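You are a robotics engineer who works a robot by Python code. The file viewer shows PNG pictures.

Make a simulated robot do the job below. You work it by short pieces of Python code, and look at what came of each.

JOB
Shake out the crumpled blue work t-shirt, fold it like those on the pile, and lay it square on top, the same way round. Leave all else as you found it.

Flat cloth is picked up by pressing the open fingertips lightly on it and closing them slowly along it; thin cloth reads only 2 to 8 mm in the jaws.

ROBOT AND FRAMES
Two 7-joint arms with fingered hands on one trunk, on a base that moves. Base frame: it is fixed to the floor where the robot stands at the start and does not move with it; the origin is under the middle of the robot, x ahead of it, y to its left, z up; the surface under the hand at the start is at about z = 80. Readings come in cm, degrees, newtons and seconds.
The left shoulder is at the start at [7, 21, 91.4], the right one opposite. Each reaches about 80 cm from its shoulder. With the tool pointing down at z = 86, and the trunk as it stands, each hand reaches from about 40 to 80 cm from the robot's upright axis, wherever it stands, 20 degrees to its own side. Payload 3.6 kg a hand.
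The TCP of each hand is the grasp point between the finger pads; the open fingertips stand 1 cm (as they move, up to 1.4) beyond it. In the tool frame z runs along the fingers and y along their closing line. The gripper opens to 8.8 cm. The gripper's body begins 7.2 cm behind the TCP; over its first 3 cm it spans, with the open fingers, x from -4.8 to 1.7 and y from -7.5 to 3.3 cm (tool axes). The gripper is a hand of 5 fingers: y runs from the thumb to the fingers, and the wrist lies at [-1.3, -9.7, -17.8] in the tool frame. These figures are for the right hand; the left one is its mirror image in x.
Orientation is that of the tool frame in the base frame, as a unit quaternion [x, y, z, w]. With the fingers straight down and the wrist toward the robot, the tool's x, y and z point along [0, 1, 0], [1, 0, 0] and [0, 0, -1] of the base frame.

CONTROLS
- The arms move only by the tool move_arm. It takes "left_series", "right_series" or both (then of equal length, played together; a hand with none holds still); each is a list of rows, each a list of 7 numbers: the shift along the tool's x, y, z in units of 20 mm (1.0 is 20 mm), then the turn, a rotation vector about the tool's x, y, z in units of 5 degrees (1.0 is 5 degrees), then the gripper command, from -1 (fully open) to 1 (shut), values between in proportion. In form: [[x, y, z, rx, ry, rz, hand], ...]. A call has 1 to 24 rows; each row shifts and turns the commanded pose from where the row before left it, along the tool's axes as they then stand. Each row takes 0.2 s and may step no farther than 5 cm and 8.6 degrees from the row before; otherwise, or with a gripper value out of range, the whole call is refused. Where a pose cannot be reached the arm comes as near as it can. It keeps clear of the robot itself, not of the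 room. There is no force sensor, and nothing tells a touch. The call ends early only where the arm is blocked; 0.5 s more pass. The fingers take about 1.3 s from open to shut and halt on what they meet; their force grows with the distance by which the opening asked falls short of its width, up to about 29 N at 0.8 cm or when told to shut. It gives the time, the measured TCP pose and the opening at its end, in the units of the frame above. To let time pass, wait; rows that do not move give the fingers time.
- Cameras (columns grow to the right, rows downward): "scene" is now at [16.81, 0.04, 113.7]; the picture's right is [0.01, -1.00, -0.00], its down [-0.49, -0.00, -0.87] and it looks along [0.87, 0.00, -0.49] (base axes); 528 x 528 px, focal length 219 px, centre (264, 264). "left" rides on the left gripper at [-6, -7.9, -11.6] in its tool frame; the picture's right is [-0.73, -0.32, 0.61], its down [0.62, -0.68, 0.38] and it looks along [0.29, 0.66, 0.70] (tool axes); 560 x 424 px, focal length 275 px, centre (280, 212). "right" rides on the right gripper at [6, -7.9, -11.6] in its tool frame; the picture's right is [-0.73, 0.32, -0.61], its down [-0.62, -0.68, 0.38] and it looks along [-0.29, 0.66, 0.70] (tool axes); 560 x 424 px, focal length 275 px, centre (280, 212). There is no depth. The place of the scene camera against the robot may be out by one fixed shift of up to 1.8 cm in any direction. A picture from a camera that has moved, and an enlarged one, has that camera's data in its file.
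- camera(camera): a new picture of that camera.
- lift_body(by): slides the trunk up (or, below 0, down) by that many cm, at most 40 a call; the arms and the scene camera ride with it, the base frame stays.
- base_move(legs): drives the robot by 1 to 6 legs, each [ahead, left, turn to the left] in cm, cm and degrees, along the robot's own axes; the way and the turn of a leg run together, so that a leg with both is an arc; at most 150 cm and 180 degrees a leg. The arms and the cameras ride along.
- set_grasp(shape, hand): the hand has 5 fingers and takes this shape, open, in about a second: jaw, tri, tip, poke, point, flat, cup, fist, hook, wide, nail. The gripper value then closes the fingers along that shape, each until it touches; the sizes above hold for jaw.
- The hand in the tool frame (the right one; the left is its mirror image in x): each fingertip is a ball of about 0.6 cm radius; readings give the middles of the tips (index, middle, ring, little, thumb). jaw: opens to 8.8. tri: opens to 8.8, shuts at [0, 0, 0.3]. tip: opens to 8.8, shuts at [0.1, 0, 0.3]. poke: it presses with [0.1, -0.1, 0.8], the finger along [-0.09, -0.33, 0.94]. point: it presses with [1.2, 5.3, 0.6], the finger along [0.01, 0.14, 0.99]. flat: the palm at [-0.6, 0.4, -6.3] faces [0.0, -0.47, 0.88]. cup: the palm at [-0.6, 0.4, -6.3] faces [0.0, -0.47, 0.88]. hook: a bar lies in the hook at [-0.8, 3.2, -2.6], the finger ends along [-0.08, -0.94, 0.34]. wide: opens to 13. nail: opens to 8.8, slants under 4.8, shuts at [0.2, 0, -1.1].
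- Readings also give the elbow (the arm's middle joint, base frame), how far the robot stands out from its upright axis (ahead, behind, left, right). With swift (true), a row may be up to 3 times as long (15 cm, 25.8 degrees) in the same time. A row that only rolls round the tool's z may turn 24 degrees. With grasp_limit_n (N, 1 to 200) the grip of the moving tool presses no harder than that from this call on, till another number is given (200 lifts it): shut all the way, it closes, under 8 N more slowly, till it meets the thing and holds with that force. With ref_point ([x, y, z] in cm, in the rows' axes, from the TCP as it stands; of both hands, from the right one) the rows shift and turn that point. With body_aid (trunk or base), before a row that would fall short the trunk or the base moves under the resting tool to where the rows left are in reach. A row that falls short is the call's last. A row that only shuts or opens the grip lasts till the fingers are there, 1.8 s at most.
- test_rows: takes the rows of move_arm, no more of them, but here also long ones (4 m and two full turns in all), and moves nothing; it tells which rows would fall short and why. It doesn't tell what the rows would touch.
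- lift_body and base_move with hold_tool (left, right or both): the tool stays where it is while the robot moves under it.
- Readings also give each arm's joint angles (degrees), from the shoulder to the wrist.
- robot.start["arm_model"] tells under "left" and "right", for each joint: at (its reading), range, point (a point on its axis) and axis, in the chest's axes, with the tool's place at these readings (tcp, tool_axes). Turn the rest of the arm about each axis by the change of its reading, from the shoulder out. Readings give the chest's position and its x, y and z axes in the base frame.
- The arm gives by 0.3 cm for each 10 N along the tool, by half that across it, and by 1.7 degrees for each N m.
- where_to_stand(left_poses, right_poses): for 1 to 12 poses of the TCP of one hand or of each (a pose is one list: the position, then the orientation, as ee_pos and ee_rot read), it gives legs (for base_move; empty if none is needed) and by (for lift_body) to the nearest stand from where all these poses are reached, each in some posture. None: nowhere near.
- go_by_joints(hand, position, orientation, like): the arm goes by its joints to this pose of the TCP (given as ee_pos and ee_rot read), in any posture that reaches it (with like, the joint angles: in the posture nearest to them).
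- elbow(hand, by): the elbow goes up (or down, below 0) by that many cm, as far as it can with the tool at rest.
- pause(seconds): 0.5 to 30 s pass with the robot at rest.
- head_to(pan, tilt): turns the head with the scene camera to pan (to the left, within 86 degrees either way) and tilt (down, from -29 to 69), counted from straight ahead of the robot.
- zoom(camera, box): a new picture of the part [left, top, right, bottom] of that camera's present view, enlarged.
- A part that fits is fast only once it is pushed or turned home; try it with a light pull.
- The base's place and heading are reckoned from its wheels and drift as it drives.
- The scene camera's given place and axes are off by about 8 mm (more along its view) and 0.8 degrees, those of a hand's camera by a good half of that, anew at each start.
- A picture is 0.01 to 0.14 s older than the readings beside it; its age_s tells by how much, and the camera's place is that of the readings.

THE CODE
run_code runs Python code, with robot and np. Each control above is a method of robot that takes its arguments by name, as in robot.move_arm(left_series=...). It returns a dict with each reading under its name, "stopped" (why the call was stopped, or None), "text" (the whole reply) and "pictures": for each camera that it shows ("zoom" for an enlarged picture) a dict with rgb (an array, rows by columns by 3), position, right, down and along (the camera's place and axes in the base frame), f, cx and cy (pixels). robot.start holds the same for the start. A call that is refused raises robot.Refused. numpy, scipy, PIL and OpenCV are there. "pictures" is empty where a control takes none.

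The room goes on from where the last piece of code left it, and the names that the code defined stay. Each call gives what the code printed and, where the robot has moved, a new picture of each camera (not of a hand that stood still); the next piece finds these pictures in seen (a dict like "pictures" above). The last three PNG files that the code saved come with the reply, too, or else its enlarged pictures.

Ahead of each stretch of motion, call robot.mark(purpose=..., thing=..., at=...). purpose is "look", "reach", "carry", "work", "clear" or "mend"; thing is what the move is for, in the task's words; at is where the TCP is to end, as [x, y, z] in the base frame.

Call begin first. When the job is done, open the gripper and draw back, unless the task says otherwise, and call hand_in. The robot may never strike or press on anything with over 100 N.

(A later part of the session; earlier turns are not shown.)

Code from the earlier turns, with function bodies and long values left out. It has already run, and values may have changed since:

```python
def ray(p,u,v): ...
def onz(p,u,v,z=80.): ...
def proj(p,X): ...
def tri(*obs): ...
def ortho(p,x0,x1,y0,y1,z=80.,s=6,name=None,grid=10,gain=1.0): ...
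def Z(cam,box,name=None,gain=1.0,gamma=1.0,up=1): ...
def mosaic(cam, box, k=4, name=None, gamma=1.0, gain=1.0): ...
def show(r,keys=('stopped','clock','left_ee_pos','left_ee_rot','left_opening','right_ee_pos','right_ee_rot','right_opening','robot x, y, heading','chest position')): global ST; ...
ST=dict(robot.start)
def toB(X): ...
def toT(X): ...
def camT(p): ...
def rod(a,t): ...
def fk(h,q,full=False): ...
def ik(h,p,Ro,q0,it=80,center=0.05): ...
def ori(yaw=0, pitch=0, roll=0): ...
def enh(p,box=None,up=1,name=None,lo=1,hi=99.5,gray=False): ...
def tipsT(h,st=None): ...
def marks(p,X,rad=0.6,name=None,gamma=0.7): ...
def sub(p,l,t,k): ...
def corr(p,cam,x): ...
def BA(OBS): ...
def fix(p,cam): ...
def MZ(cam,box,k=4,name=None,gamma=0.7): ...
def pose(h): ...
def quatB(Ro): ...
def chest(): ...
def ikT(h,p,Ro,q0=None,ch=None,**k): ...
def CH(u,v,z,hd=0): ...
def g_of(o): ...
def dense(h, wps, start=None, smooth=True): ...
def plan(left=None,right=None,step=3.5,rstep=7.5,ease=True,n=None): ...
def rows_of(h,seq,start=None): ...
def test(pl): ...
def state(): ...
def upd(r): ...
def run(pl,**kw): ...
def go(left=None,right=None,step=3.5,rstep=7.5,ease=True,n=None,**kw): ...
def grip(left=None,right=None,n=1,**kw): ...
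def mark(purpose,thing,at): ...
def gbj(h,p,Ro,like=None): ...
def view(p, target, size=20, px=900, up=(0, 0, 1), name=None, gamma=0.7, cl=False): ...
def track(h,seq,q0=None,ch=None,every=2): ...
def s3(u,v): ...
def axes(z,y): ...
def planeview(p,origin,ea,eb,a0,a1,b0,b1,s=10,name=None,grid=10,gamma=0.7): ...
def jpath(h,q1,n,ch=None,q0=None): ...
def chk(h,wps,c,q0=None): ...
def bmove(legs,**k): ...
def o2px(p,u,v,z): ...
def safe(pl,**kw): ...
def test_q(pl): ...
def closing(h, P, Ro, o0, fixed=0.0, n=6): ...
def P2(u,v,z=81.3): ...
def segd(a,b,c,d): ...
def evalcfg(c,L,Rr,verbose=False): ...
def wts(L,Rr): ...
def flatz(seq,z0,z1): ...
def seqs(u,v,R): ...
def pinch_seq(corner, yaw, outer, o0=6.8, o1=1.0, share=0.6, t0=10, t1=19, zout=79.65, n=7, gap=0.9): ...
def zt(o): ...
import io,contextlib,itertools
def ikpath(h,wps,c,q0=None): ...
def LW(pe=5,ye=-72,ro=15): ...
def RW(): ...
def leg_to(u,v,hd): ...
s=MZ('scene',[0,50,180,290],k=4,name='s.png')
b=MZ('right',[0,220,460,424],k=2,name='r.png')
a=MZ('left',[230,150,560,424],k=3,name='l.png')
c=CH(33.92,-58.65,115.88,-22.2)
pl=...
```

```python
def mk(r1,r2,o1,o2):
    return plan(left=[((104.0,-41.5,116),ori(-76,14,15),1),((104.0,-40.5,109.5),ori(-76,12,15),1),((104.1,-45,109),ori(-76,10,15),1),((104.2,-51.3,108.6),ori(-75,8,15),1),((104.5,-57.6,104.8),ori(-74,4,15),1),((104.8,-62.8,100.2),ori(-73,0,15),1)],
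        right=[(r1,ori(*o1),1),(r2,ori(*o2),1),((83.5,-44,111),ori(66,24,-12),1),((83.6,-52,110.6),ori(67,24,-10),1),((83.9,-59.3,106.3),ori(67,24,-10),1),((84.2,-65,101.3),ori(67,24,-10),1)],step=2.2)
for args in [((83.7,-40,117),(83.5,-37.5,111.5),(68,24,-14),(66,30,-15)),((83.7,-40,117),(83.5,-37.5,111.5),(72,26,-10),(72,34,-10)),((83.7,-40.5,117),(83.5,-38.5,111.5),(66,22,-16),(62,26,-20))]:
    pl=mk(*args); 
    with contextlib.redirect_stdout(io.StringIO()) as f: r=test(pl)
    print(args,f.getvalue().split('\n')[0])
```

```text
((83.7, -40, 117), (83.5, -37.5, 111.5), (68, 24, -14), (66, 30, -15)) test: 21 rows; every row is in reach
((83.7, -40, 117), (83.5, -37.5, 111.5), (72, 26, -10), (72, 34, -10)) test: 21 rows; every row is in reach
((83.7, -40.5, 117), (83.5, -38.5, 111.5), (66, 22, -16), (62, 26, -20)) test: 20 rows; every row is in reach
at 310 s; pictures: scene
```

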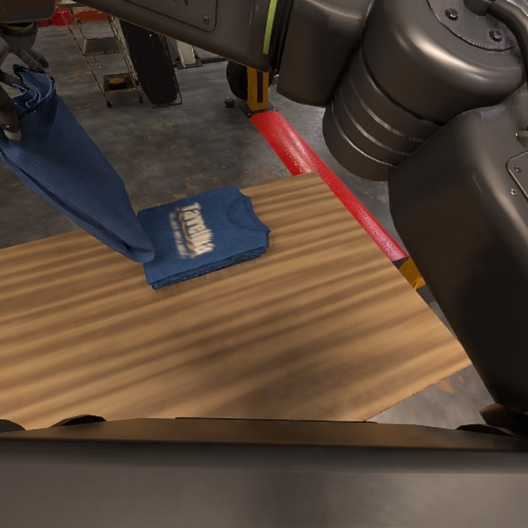

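```python
pl=plan(left=[((104.0,-41.3,115),ori(-76,14,15),1),((104.0,-40.5,109.5),ori(-76,12,15),1),((104.1,-45,109),ori(-76,10,15),1),((104.2,-49,108.8),ori(-75,8,15),1)],
        right=[((83.7,-39.2,116.5),ori(71,28,-11),1),((83.5,-37.3,111.5),ori(70,33,-11),1),((83.5,-43.5,111),ori(68,28,-11),1),((83.6,-49,110.8),ori(67,25,-10),1)],step=2.0)
print(len(pl['left']))
mark('carry','folded blue t-shirt onto the pile',(84.6,-75.3,87.5))
safe(pl,grasp_limit_n=16); state()
s=MZ('scene',[30,110,280,305],k=4,name='s.png')
```

```text
13
left [104.2  -49.04 108.97] z [ 0.28 -0.07 -0.96] y [ 0.22 -0.97  0.14] open 1.1 q [102, 62, -90, 75, 114, -58, -49] elbow [ 72.91 -24.16 119.62]
right [ 83.69 -49.02 110.72] z [ 0.32  0.33 -0.89] y [0.29 0.86 0.42] open 0.26 q [104, -1, -92, 86, 98, -25, -4] elbow [ 61.06 -88.81 123.12]
chest [ 33.93 -58.56 115.89] hd -22.2 t 313.4
at 314 s; pictures: scene, right, left, s.png
```

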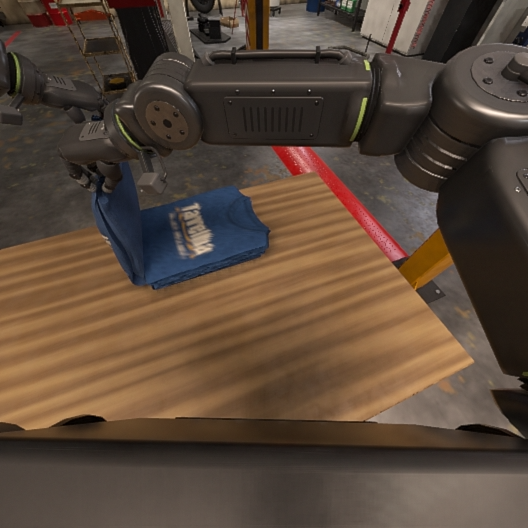

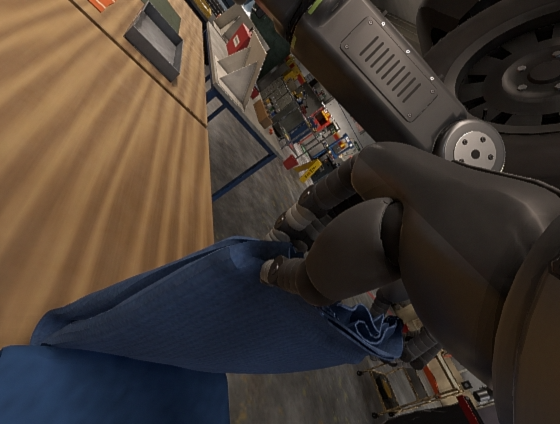

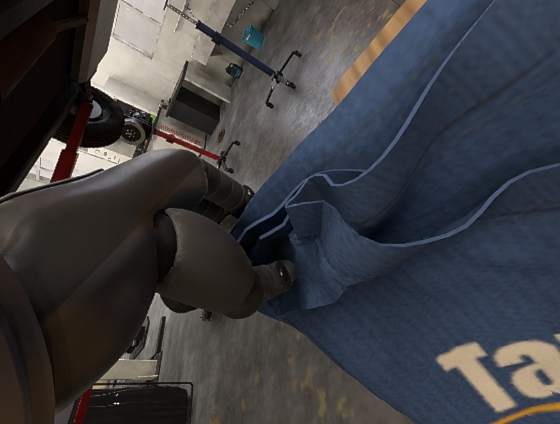

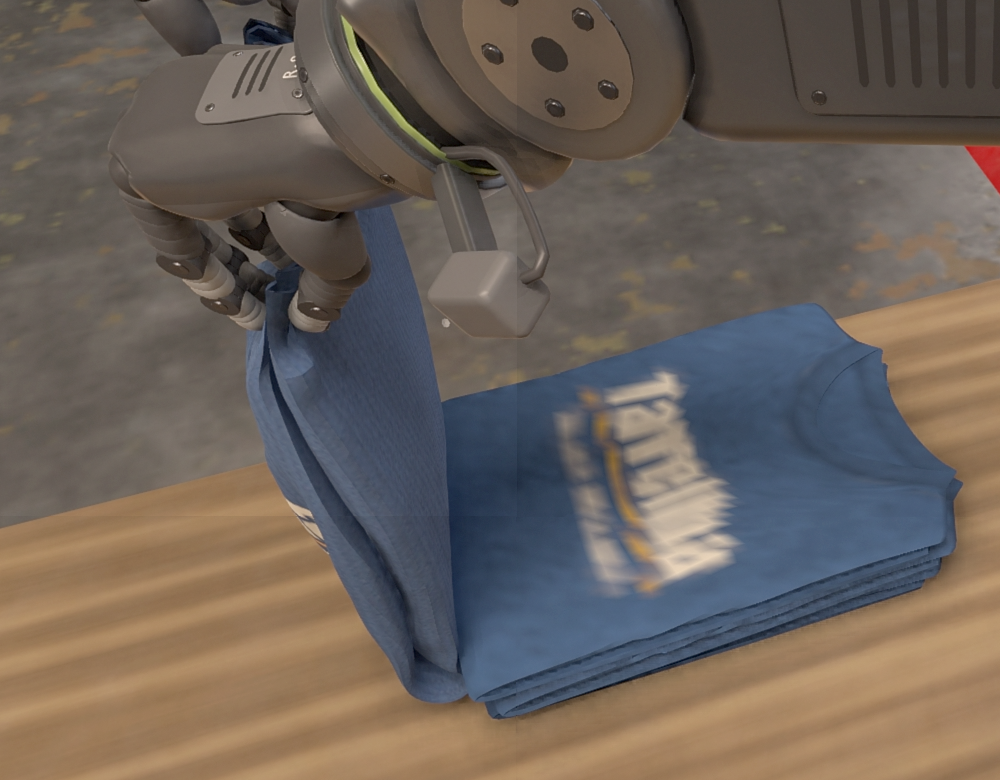

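```python
for z in (82,83,84): print(onz(s,440,700,z))
pl=plan(left=[((104.2,-53,108.2),ori(-75,7,15),1),((104.5,-58.3,104.8),ori(-74,4,15),1),((104.8,-63.3,100.2),ori(-73,0,15),1)],
        right=[((83.6,-53.5,110.3),ori(67,24,-10),1),((83.9,-60,106.3),ori(67,24,-10),1),((84.2,-65.5,101.3),ori(67,24,-10),1)],step=2.0)
print(len(pl['left']))
safe(pl,grasp_limit_n=16); state()
s=MZ('scene',[115,160,285,305],k=6,name='s.png')
ortho(s,74,114,-84,-36,z=86.3,s=20,name='o.png',gain=1.6,grid=2)
```

```text
[ 83.87 -42.15  82.  ]
[ 83.16 -42.55  83.  ]
[ 82.46 -42.94  84.  ]
11
left [104.67 -63.36 100.23] z [ 0.25  0.08 -0.97] y [ 0.29 -0.96  0.  ] open 1.02 q [97, 41, -99, 70, 99, -47, -28] elbow [ 77.35 -34.42 118.89]
right [ 84.11 -65.69 101.44] z [ 0.3   0.32 -0.9 ] y [0.29 0.87 0.4 ] open 0.26 q [87, 23, -89, 95, 108, -30, -35] elbow [  55.69 -100.55  114.22]
chest [ 33.82 -58.74 115.83] hd -22.2 t 316.9
at 317 s; pictures: scene, right, left, s.png, o.png
```

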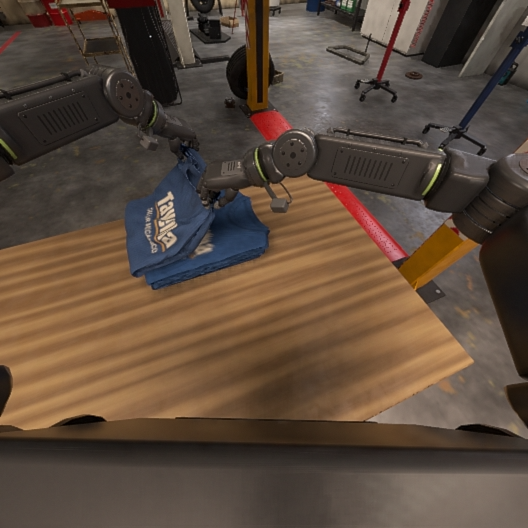

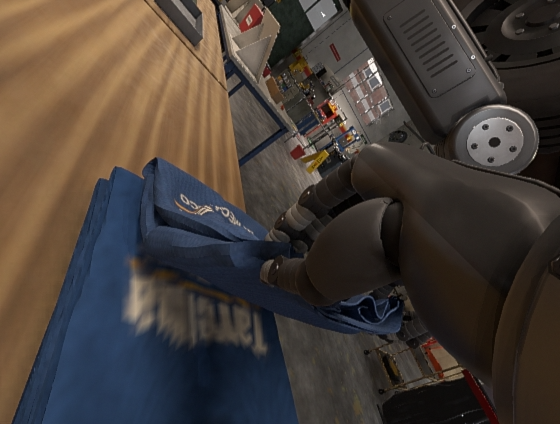

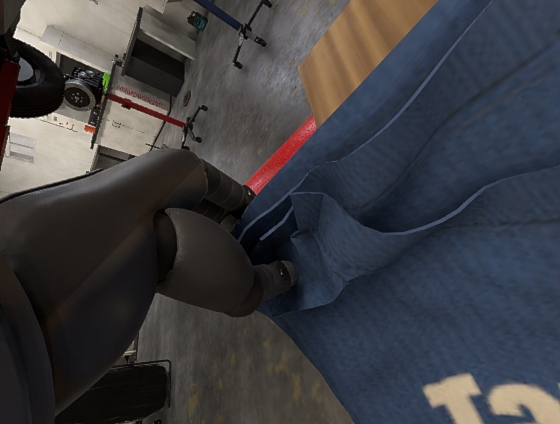

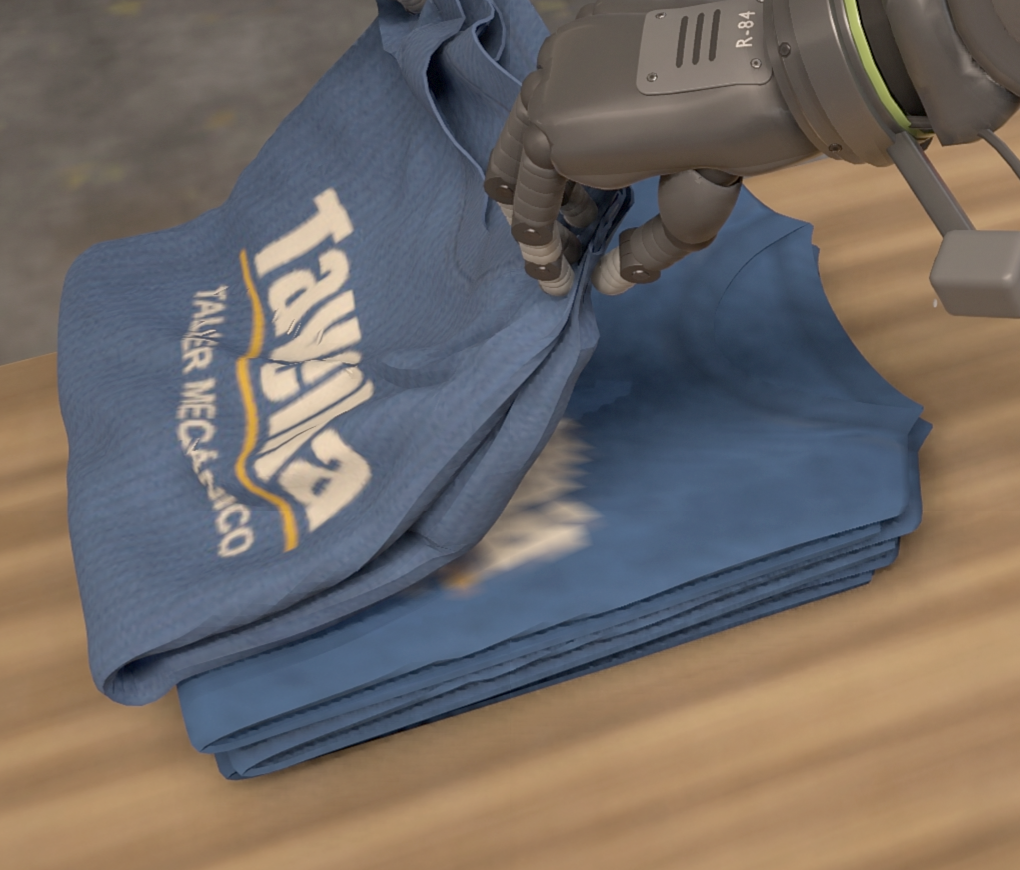

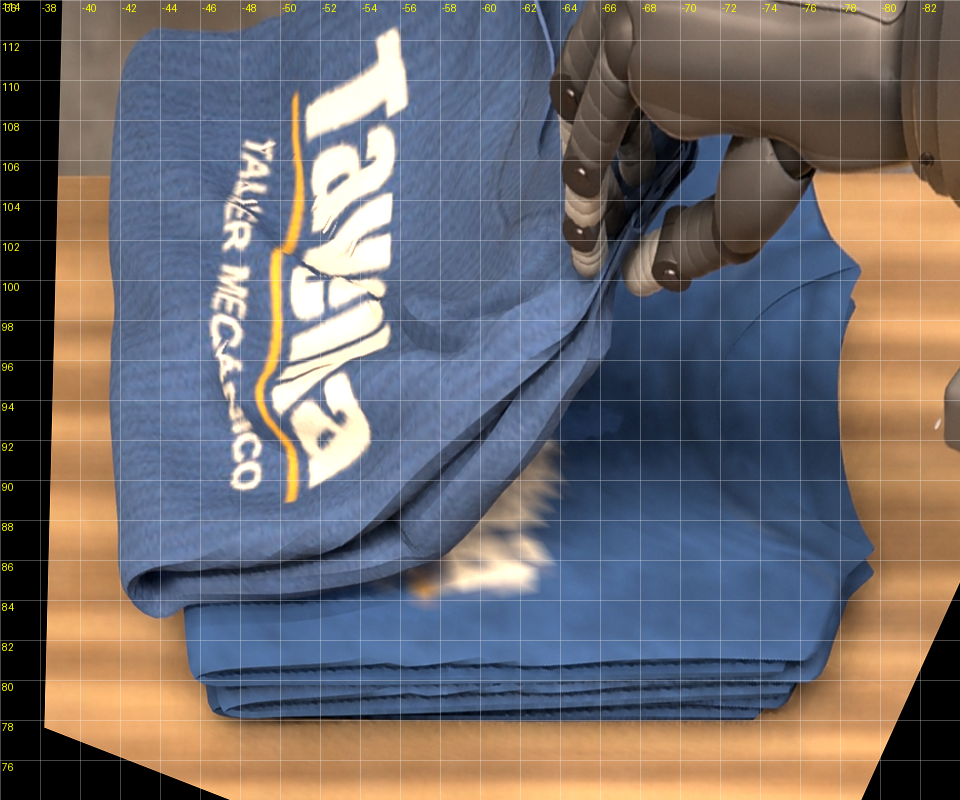

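```python
b=MZ('right',[70,140,290,330],k=4,name='r.png')
```

```text
at 317 s; pictures: r.png
```

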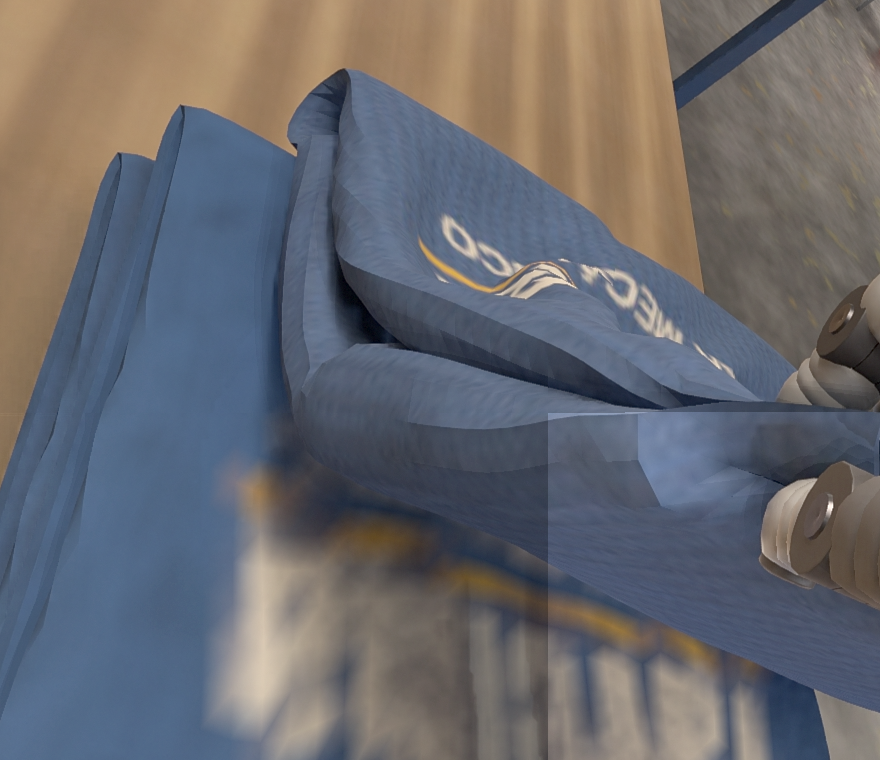

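```python
print('packet corner',tri((s,103,690),(b,346,70)))
print('pile corner',tri((s,200,750),(b,182,106)))
print('pile 2nd corner',tri((s,228,778),(b,120,154)))
print('O',tri((s,236,542),(b,460,236)))
print('line end',tri((s,290,550),(b,420,238)))
print('pile line end',tri((s,460,585),(b,250,495)))
print('lower edge',onz(s,330,612,85.9),onz(b,283,330,85.9))
for z in (87,88,89): print('far corner',z,onz(s,85,250,z),onz(s,200,215,z))
```

```text
packet corner (array([ 83.77, -42.76,  87.36]), [0.12, 0.12])
pile corner (array([ 80.78, -45.44,  85.07]), [0.17, 0.17])
pile 2nd corner (array([ 80.62, -45.56,  82.54]), [0.26, 0.26])
O (array([ 87.37, -49.25,  89.28]), [0.12, 0.12])
line end (array([ 85.39, -51.5 ,  90.18]), [0.1, 0.1])
pile line end (array([ 85.09, -57.  ,  85.09]), [0.15, 0.15])
lower edge [ 85.27 -51.54  85.9 ] [ 84.45 -52.52  85.9 ]
far corner 87 [111.31 -43.49  87.  ] [111.94 -49.22  87.  ]
far corner 88 [109.94 -43.9   88.  ] [110.56 -49.5   88.  ]
far corner 89 [108.58 -44.31  89.  ] [109.18 -49.79  89.  ]
at 317 s; pictures: none, as the robot has not moved
```

```python
pl=plan(left=[((101.5,-64.3,101.0),ori(-73,0,15),1),((101.0,-66.2,100.0),ori(-73,-2,15),1),((102.6,-69.0,96),ori(-73,-4,15),1),((104.4,-71.2,91.8),ori(-73,-7,15),1)],
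        right=[((80.9,-67.2,102.2),ori(67,24,-10),1),((80.4,-69.4,101.0),ori(67,24,-10),1),((82.1,-72.3,96.6),ori(67,25,-10),1),((83.9,-74.6,92),ori(67,26,-10),1)],step=1.8)
print(len(pl['left']))
safe(pl,grasp_limit_n=16); state()
s=MZ('scene',[120,160,300,305],k=6,name='s.png')
ortho(s,74,114,-84,-36,z=87.3,s=20,name='o.png',gain=1.6,grid=2)
```

```text
11
left [104.52 -71.25  91.69] z [ 0.21  0.19 -0.96] y [ 0.32 -0.94 -0.12] open 1.02 q [90, 23, -103, 54, 95, -46, -23] elbow [ 78.43 -44.13 115.29]
right [ 83.69 -74.58  92.17] z [ 0.31  0.34 -0.89] y [0.29 0.86 0.43] open 0.26 q [69, 32, -81, 89, 117, -35, -63] elbow [  50.66 -103.16  106.84]
chest [ 33.96 -58.86 115.86] hd -22.2 t 319.8
at 320 s; pictures: scene, right, left, s.png, o.png
```

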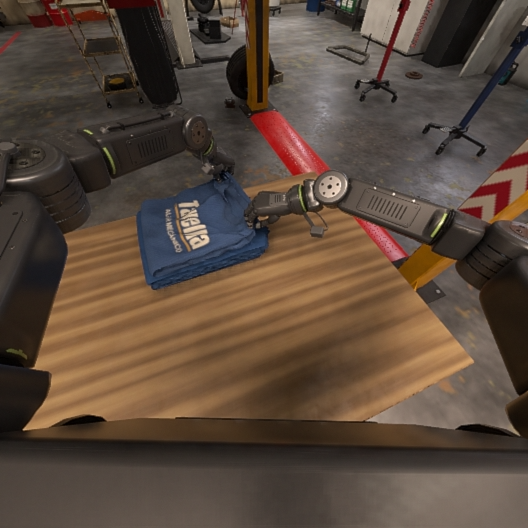

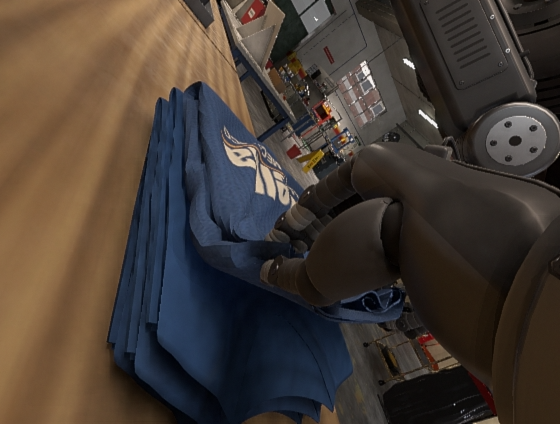

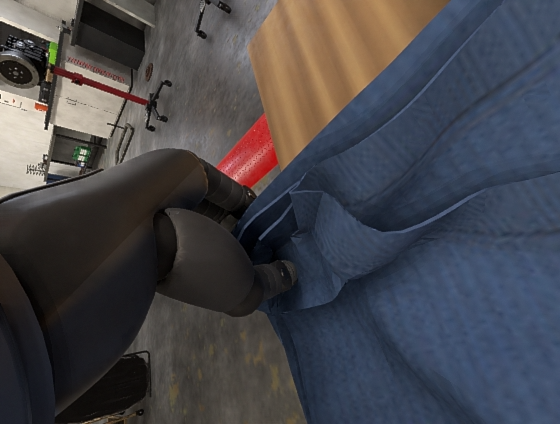

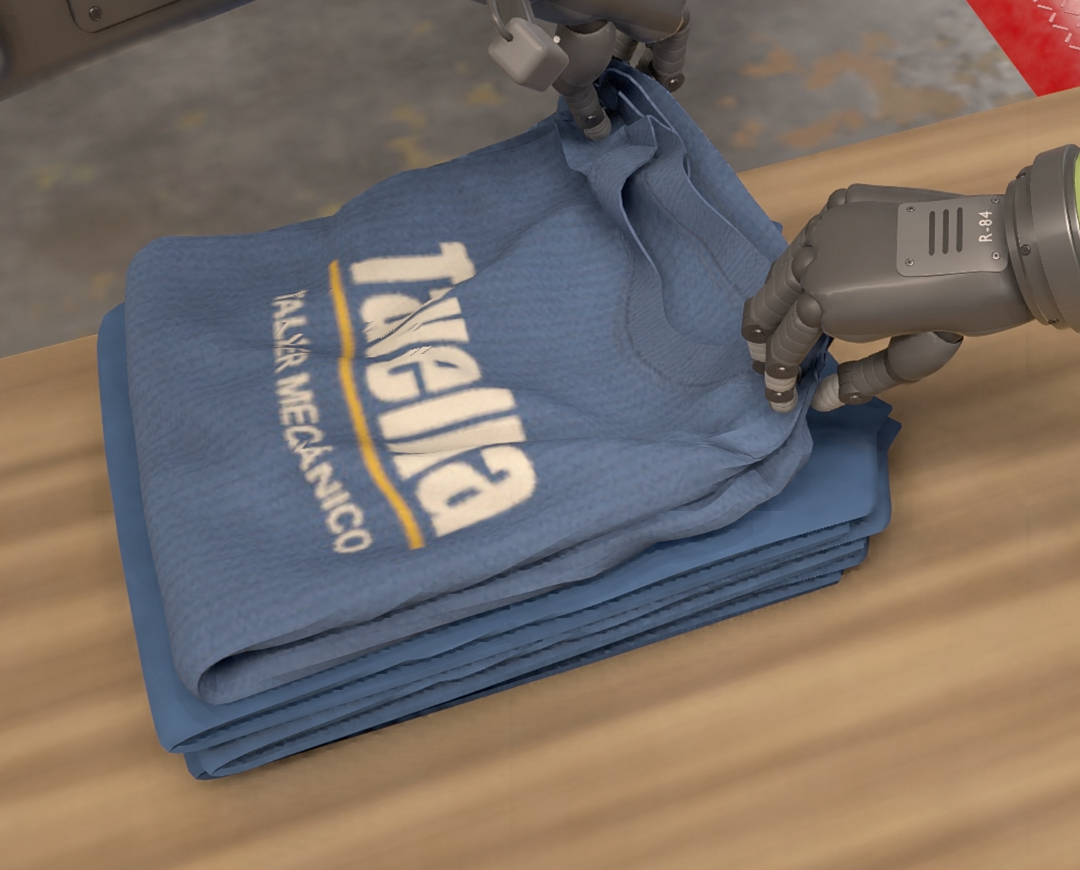

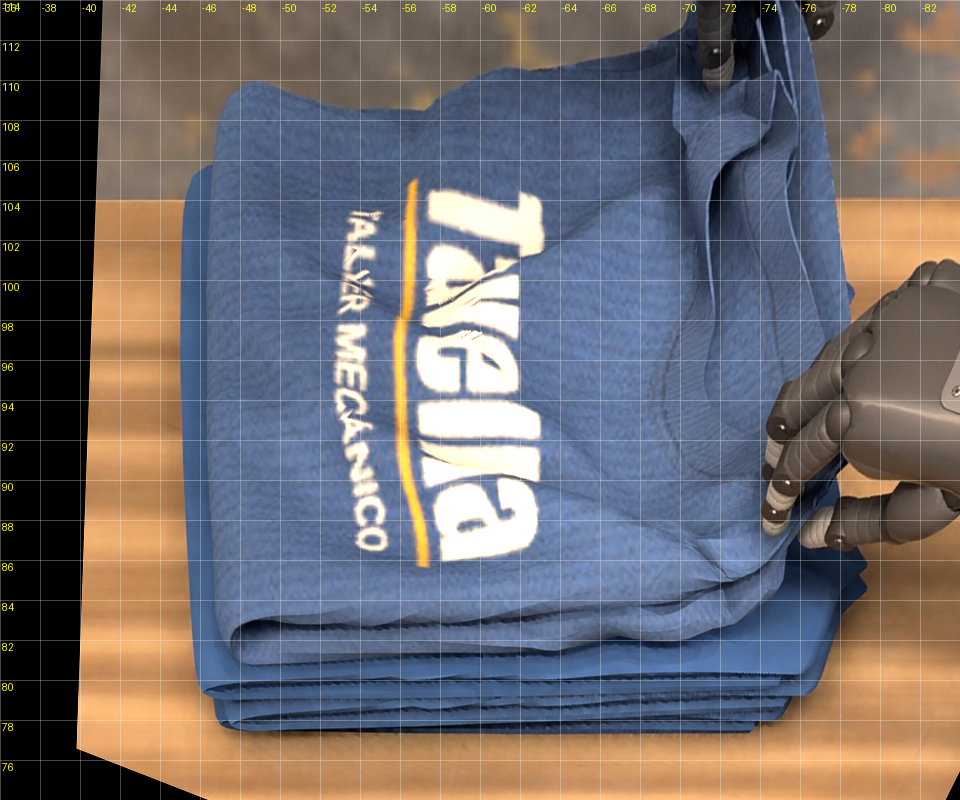

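```python
RRa=ori(67,18,-8); RLa=ori(-72,-4,12)
pl=plan(left=[((105.0,-72.3,88.5),RLa,1)],right=[((84.2,-75.6,88.3),RRa,1)],step=1.4,ease=False)
nA=len(pl['left'])
pR=np.array([84.2,-75.6,88.3]); pLf=np.array([105.0,-72.3,88.5])
dR=-np.array([np.cos(np.radians(67)),np.sin(np.radians(67)),0]); dL=np.array([np.cos(np.radians(-72)),np.sin(np.radians(-72)),0])
for o,sR,sL,pi in [(1.6,0.6,0.3,16),(2.8,1.2,0.9,14),(4.0,1.8,1.5,12),(4.0,2.2,2.0,10),(4.0,3.2,3.1,10),(4.0,4.2,4.2,10),(4.0,5.2,5.3,10),(4.0,6.0,6.3,10)]:
    pl['right'].append((pR+dR*sR+np.array([0,0,-0.1]),ori(67,pi,-6),g_of(o)))
    pl['left'].append((pLf+dL*sL+np.array([0,0,0.1]),ori(-72,-4+min(sL,6)*1.2,12),g_of(o)))
for dz,sR,sL in [(1.0,6.7,6.9),(3.2,7.0,6.8),(6,6.8,6.0),(8.5,6.2,5.0),(9.5,5.8,4.5)]:
    pl['right'].append((pR+dR*sR+np.array([0,0,dz]),ori(67,8,-6),g_of(4)))
    pl['left'].append((pLf+dL*sL+np.array([0,0,dz]),ori(-72,4,12),g_of(4)))
print(nA,len(pl['left']))
r=test(pl)
```

```text
3 16
test: 16 rows; left hand would fall short: row 11 (row 11: the arm is stretched; short by 1.1 cm and 1.0 degrees; another posture of the arm reaches the last pose; with body_aid the robot looks for a place from which the rows are in reach)
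left fingertips at the last pose, as now bent (base frame): [[119.1, -56.6, 97.8], [120.2, -56.1, 98.1], [121.3, -55.0, 98.5], [122.1, -54.5, 99.8], [118.7, -54.9, 98.0]]
right fingertips at the last pose, as now bent (base frame): [[95.3, -63.2, 97.4], [96.7, -63.5, 97.6], [98.0, -64.2, 98.0], [99.0, -64.7, 99.2], [95.7, -64.9, 97.5]]
at 320 s; pictures: scene
```

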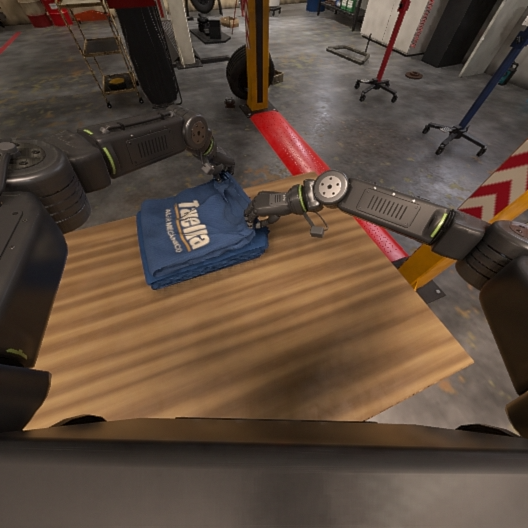

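```python
RRa=ori(67,18,-8); RLa=ori(-72,-2,15)
pl=plan(left=[((105.0,-72.3,88.5),RLa,1)],right=[((84.2,-75.6,88.3),RRa,1)],step=1.4,ease=False)
safe(pl,grasp_limit_n=16); state()
s=MZ('scene',[120,160,300,305],k=6,name='s.png')
ortho(s,74,114,-84,-40,z=87.3,s=22,name='o.png',gain=1.6,grid=2)
b=MZ('right',[90,120,430,424],k=3,name='r.png')
```

```text
left [104.95 -72.38  88.67] z [ 0.23  0.11 -0.97] y [ 0.32 -0.95 -0.03] open 1.03 q [85, 22, -101, 51, 95, -39, -26] elbow [ 78.43 -44.44 112.77]
right [ 84.27 -75.53  88.29] z [ 0.24  0.23 -0.94] y [0.33 0.89 0.31] open 0.26 q [71, 29, -87, 84, 114, -36, -59] elbow [  52.01 -102.44  107.44]
chest [ 33.79 -58.85 115.93] hd -22.2 t 321.6
at 322 s; pictures: scene, right, left, s.png, o.png, r.png
```

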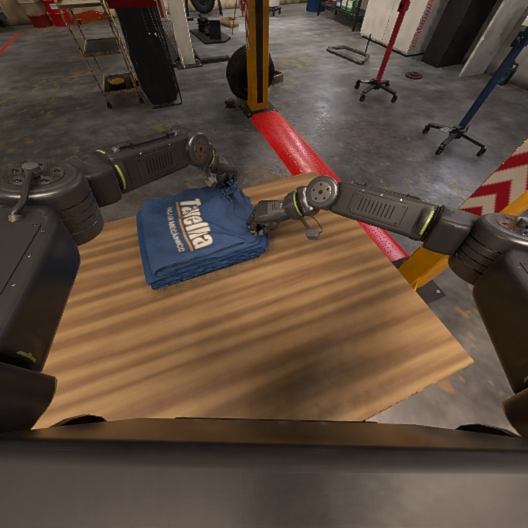

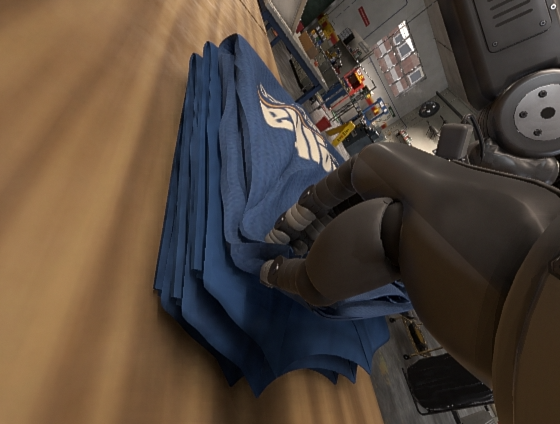

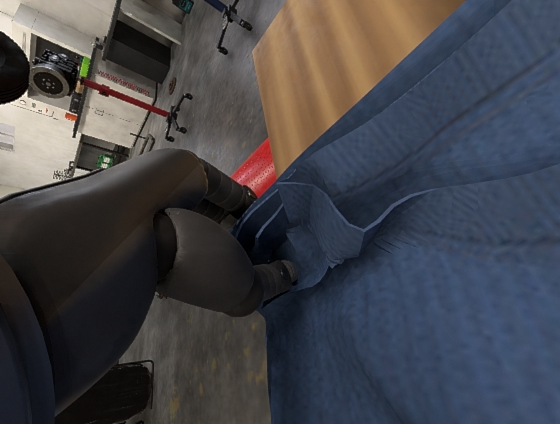

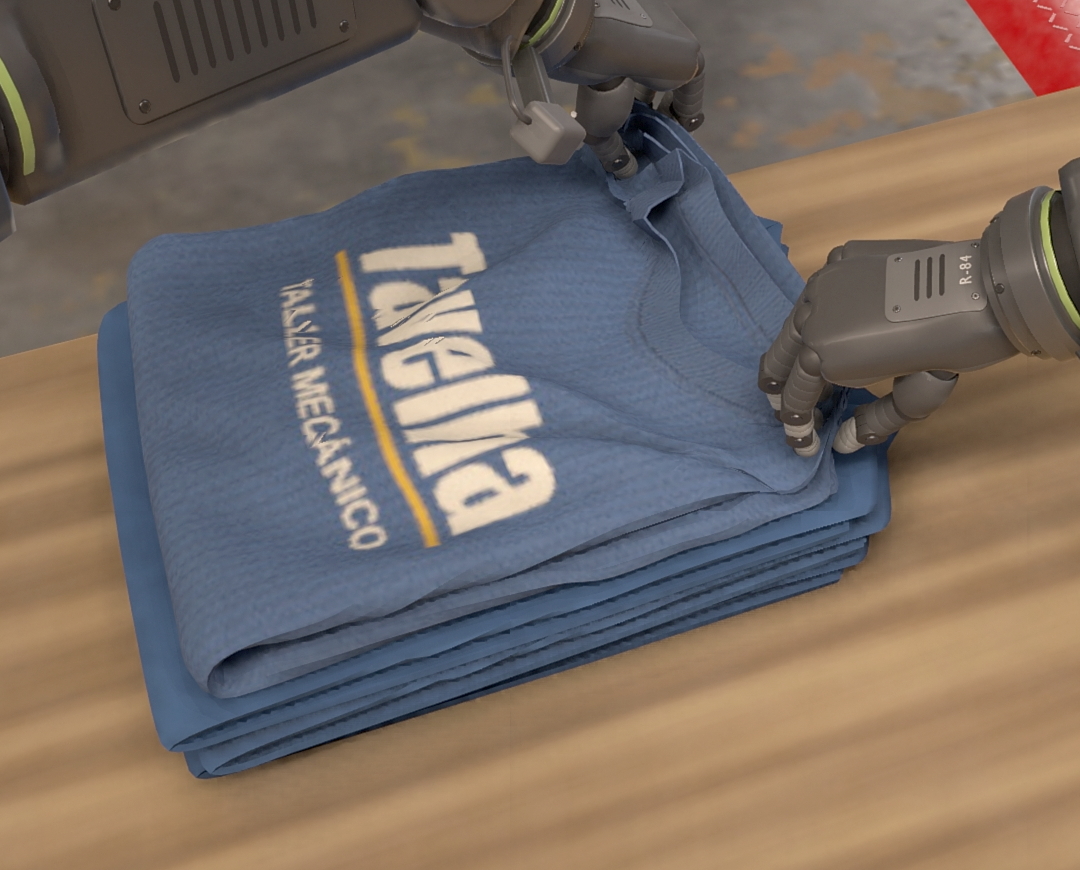

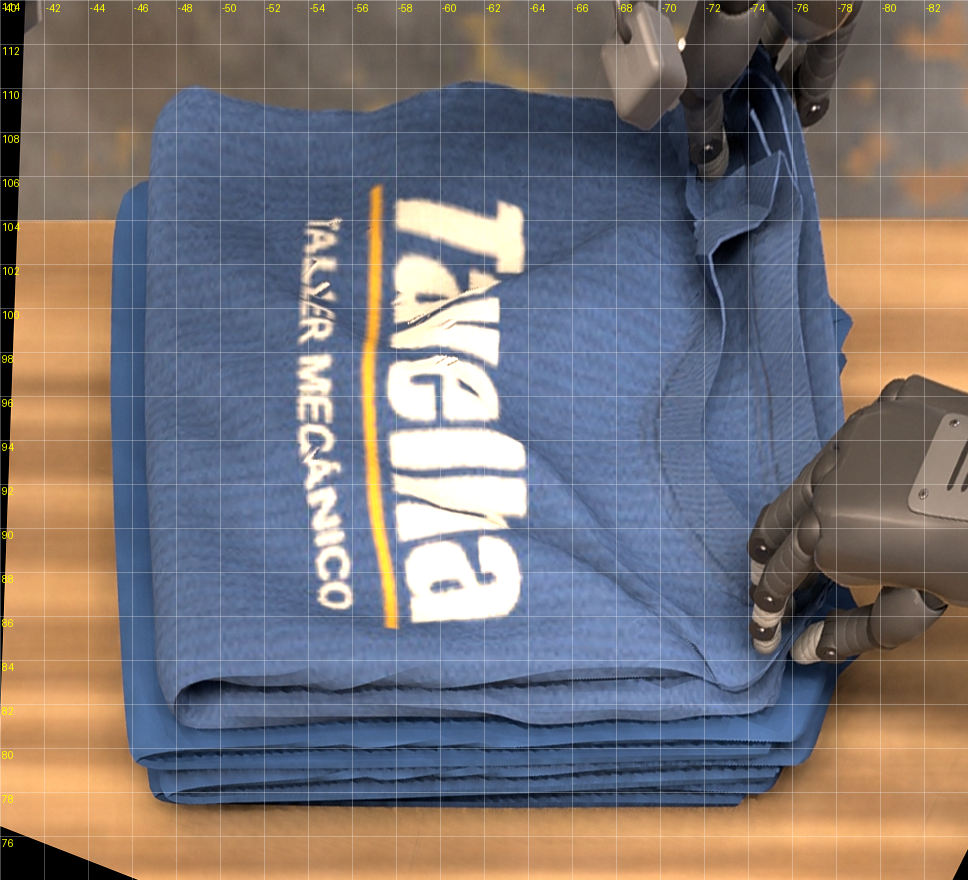

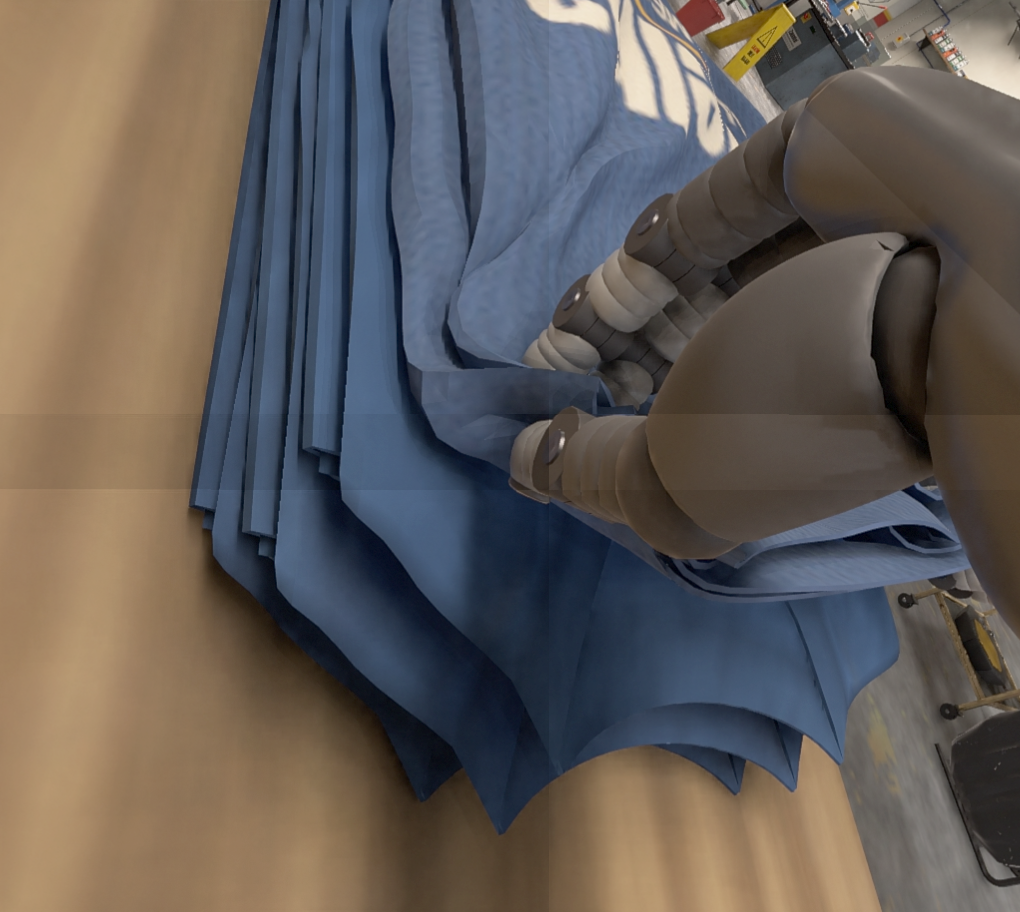

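```python
pl={'left':[],'right':[]}
pR=np.array([84.2,-75.5,88.3]); pLf=np.array([105.0,-72.3,88.5])
dR=-np.array([np.cos(np.radians(72)),np.sin(np.radians(72)),0]); dL=np.array([np.cos(np.radians(-75)),np.sin(np.radians(-75)),0])
for o,sR,sL,pi,pl_,zl in [(1.6,0.5,0.3,16,0,0.05),(2.8,1.1,0.9,14,2,0.1),(4.0,1.7,1.5,12,4,0.2),(4.0,2.1,2.2,10,6,0.3),(4.0,2.9,3.3,10,8,0.3),(4.0,3.7,4.4,10,10,0.3),(4.0,4.5,5.5,10,12,0.3),(4.0,5.2,6.5,10,14,0.35)]:
    pl['right'].append((pR+dR*sR+np.array([0,0,-0.1]),ori(67,pi,-6),g_of(o)))
    pl['left'].append((pLf+dL*sL+np.array([0,0,zl]),ori(-72,pl_,17),g_of(o)))
for dz,sR,sL,du in [(1.2,5.8,7.1,0),(3.2,6.2,6.9,0.2),(6,6.4,5.8,0.8),(8.5,6.4,4.2,1.6),(9.8,6.4,3.2,2)]:
    pl['right'].append((pR+dR*sR+np.array([-du*0.5,0,dz]),ori(67,8,-6),g_of(4)))
    pl['left'].append((pLf+dL*sL+np.array([-du,0,dz]),ori(-72,14,17),g_of(4)))
mark('clear','folded blue t-shirt on the pile',tuple(pl['right'][-1][0]))
safe(pl); state()
s=MZ('scene',[120,160,300,305],k=6,name='s.png')
ortho(s,74,114,-84,-40,z=87.3,s=22,name='o.png',gain=1.6,grid=2)
```

```text
left off by [ 0.28  0.3  -0.06]
left [104.11 -75.09  98.24] z [ 0.34 -0.14 -0.93] y [ 0.23 -0.95  0.23] open 3.9 q [91, 30, -99, 67, 95, -30, -22] elbow [ 78.68 -40.07 116.34]
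right [ 81.35 -81.46  98.07] z [ 0.15  0.09 -0.98] y [0.38 0.92 0.14] open 4.02 q [88, 38, -90, 94, 113, -49, -44] elbow [  49.77 -105.94  115.2 ]
chest [ 33.9  -58.75 115.82] hd -22.2 t 325.6
at 326 s; pictures: scene, right, left, s.png, o.png
```

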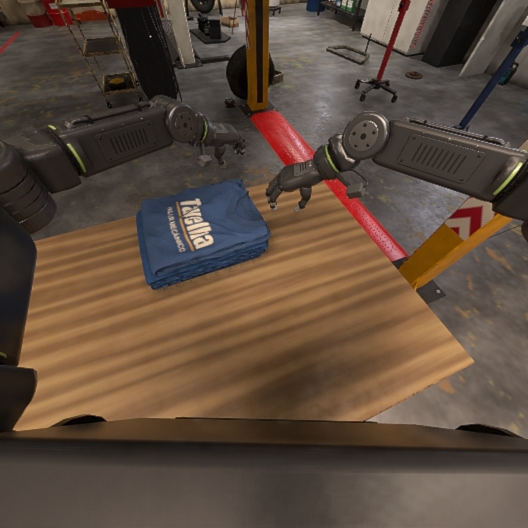

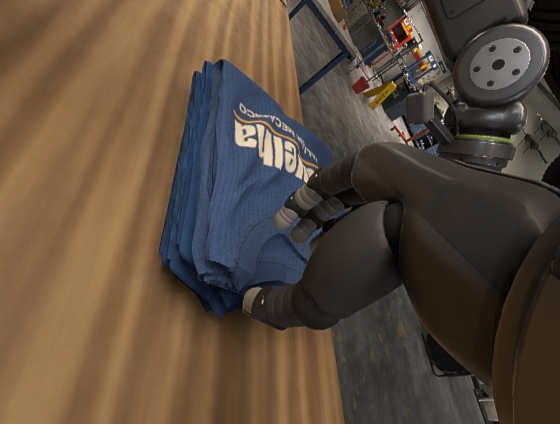

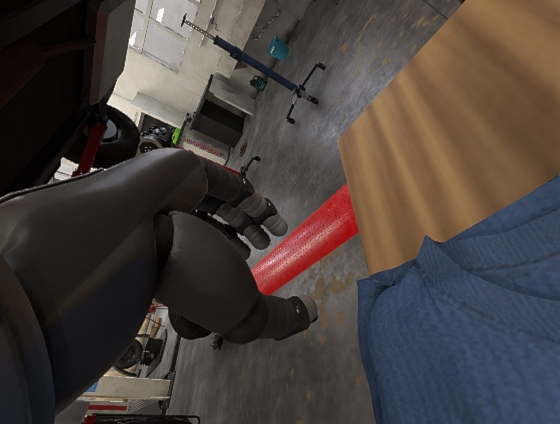

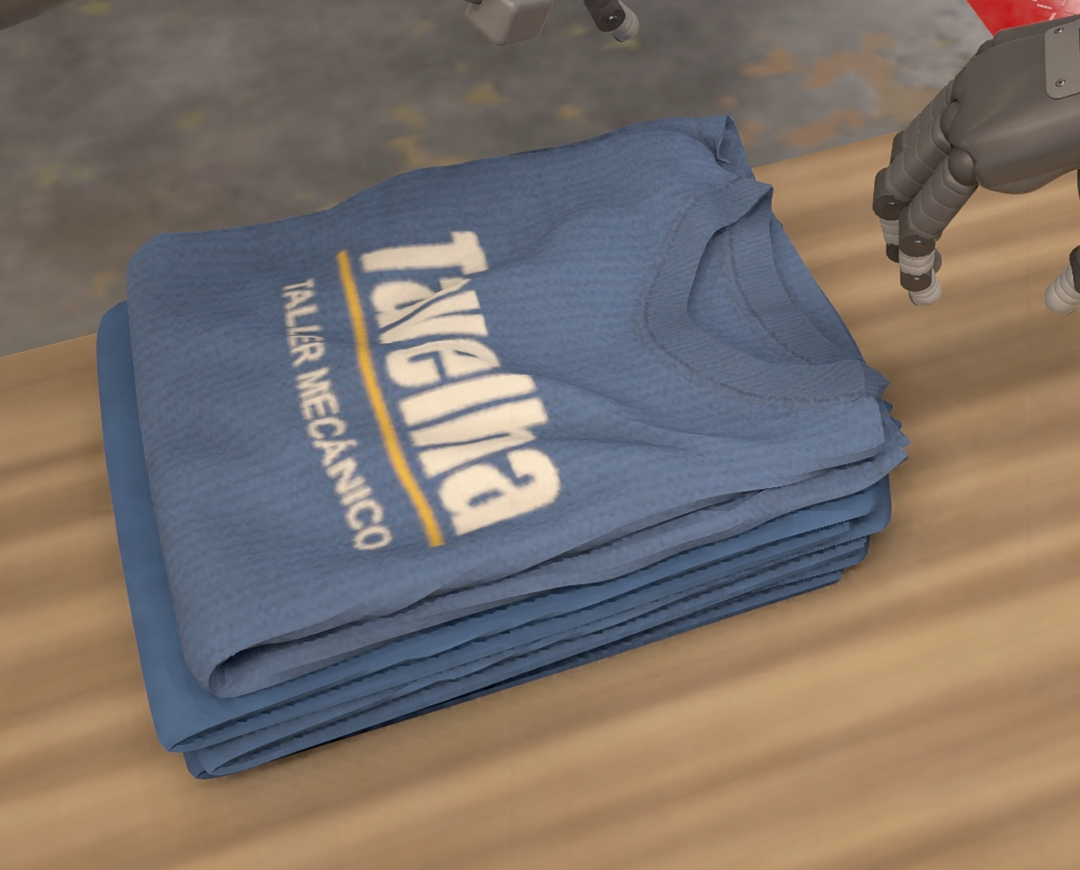

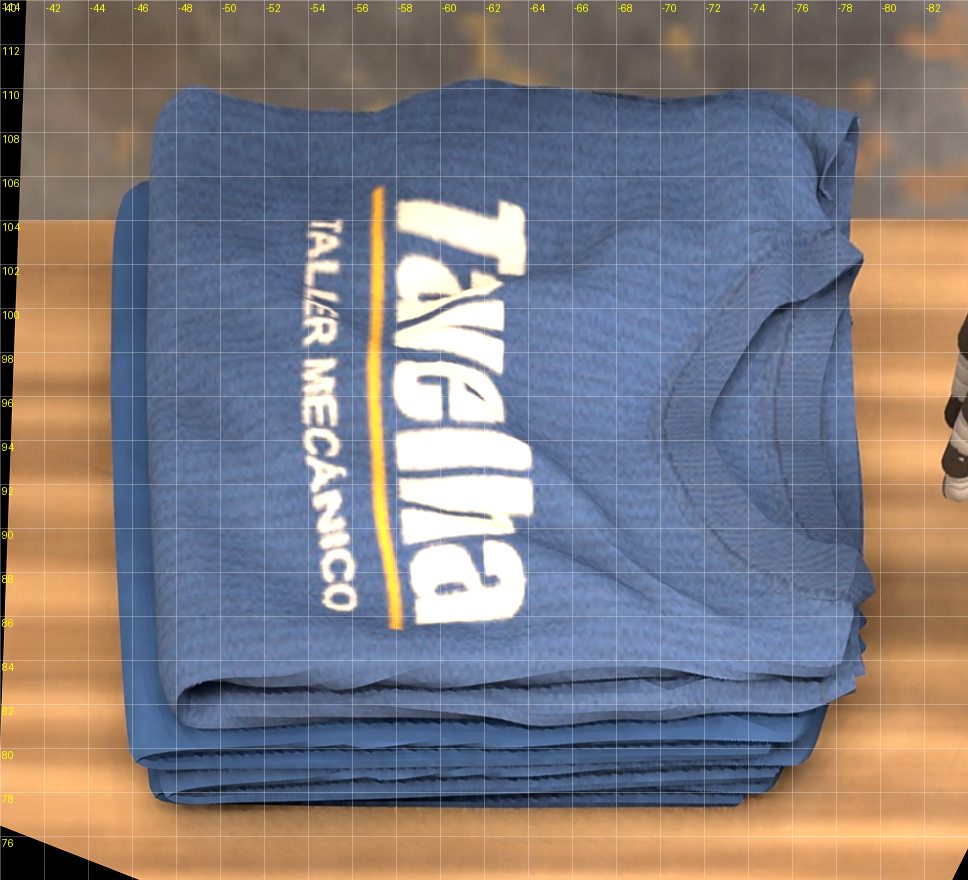

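```python
b=MZ('right',[145,45,345,330],k=4,name='r.png')
a=MZ('left',[340,160,560,424],k=3,name='l.png')
ortho(b,76,112,-84,-40,z=86.3,s=22,name='o.png',gain=1.5,grid=2)
```

```text
at 326 s; pictures: r.png, l.png, o.png
```

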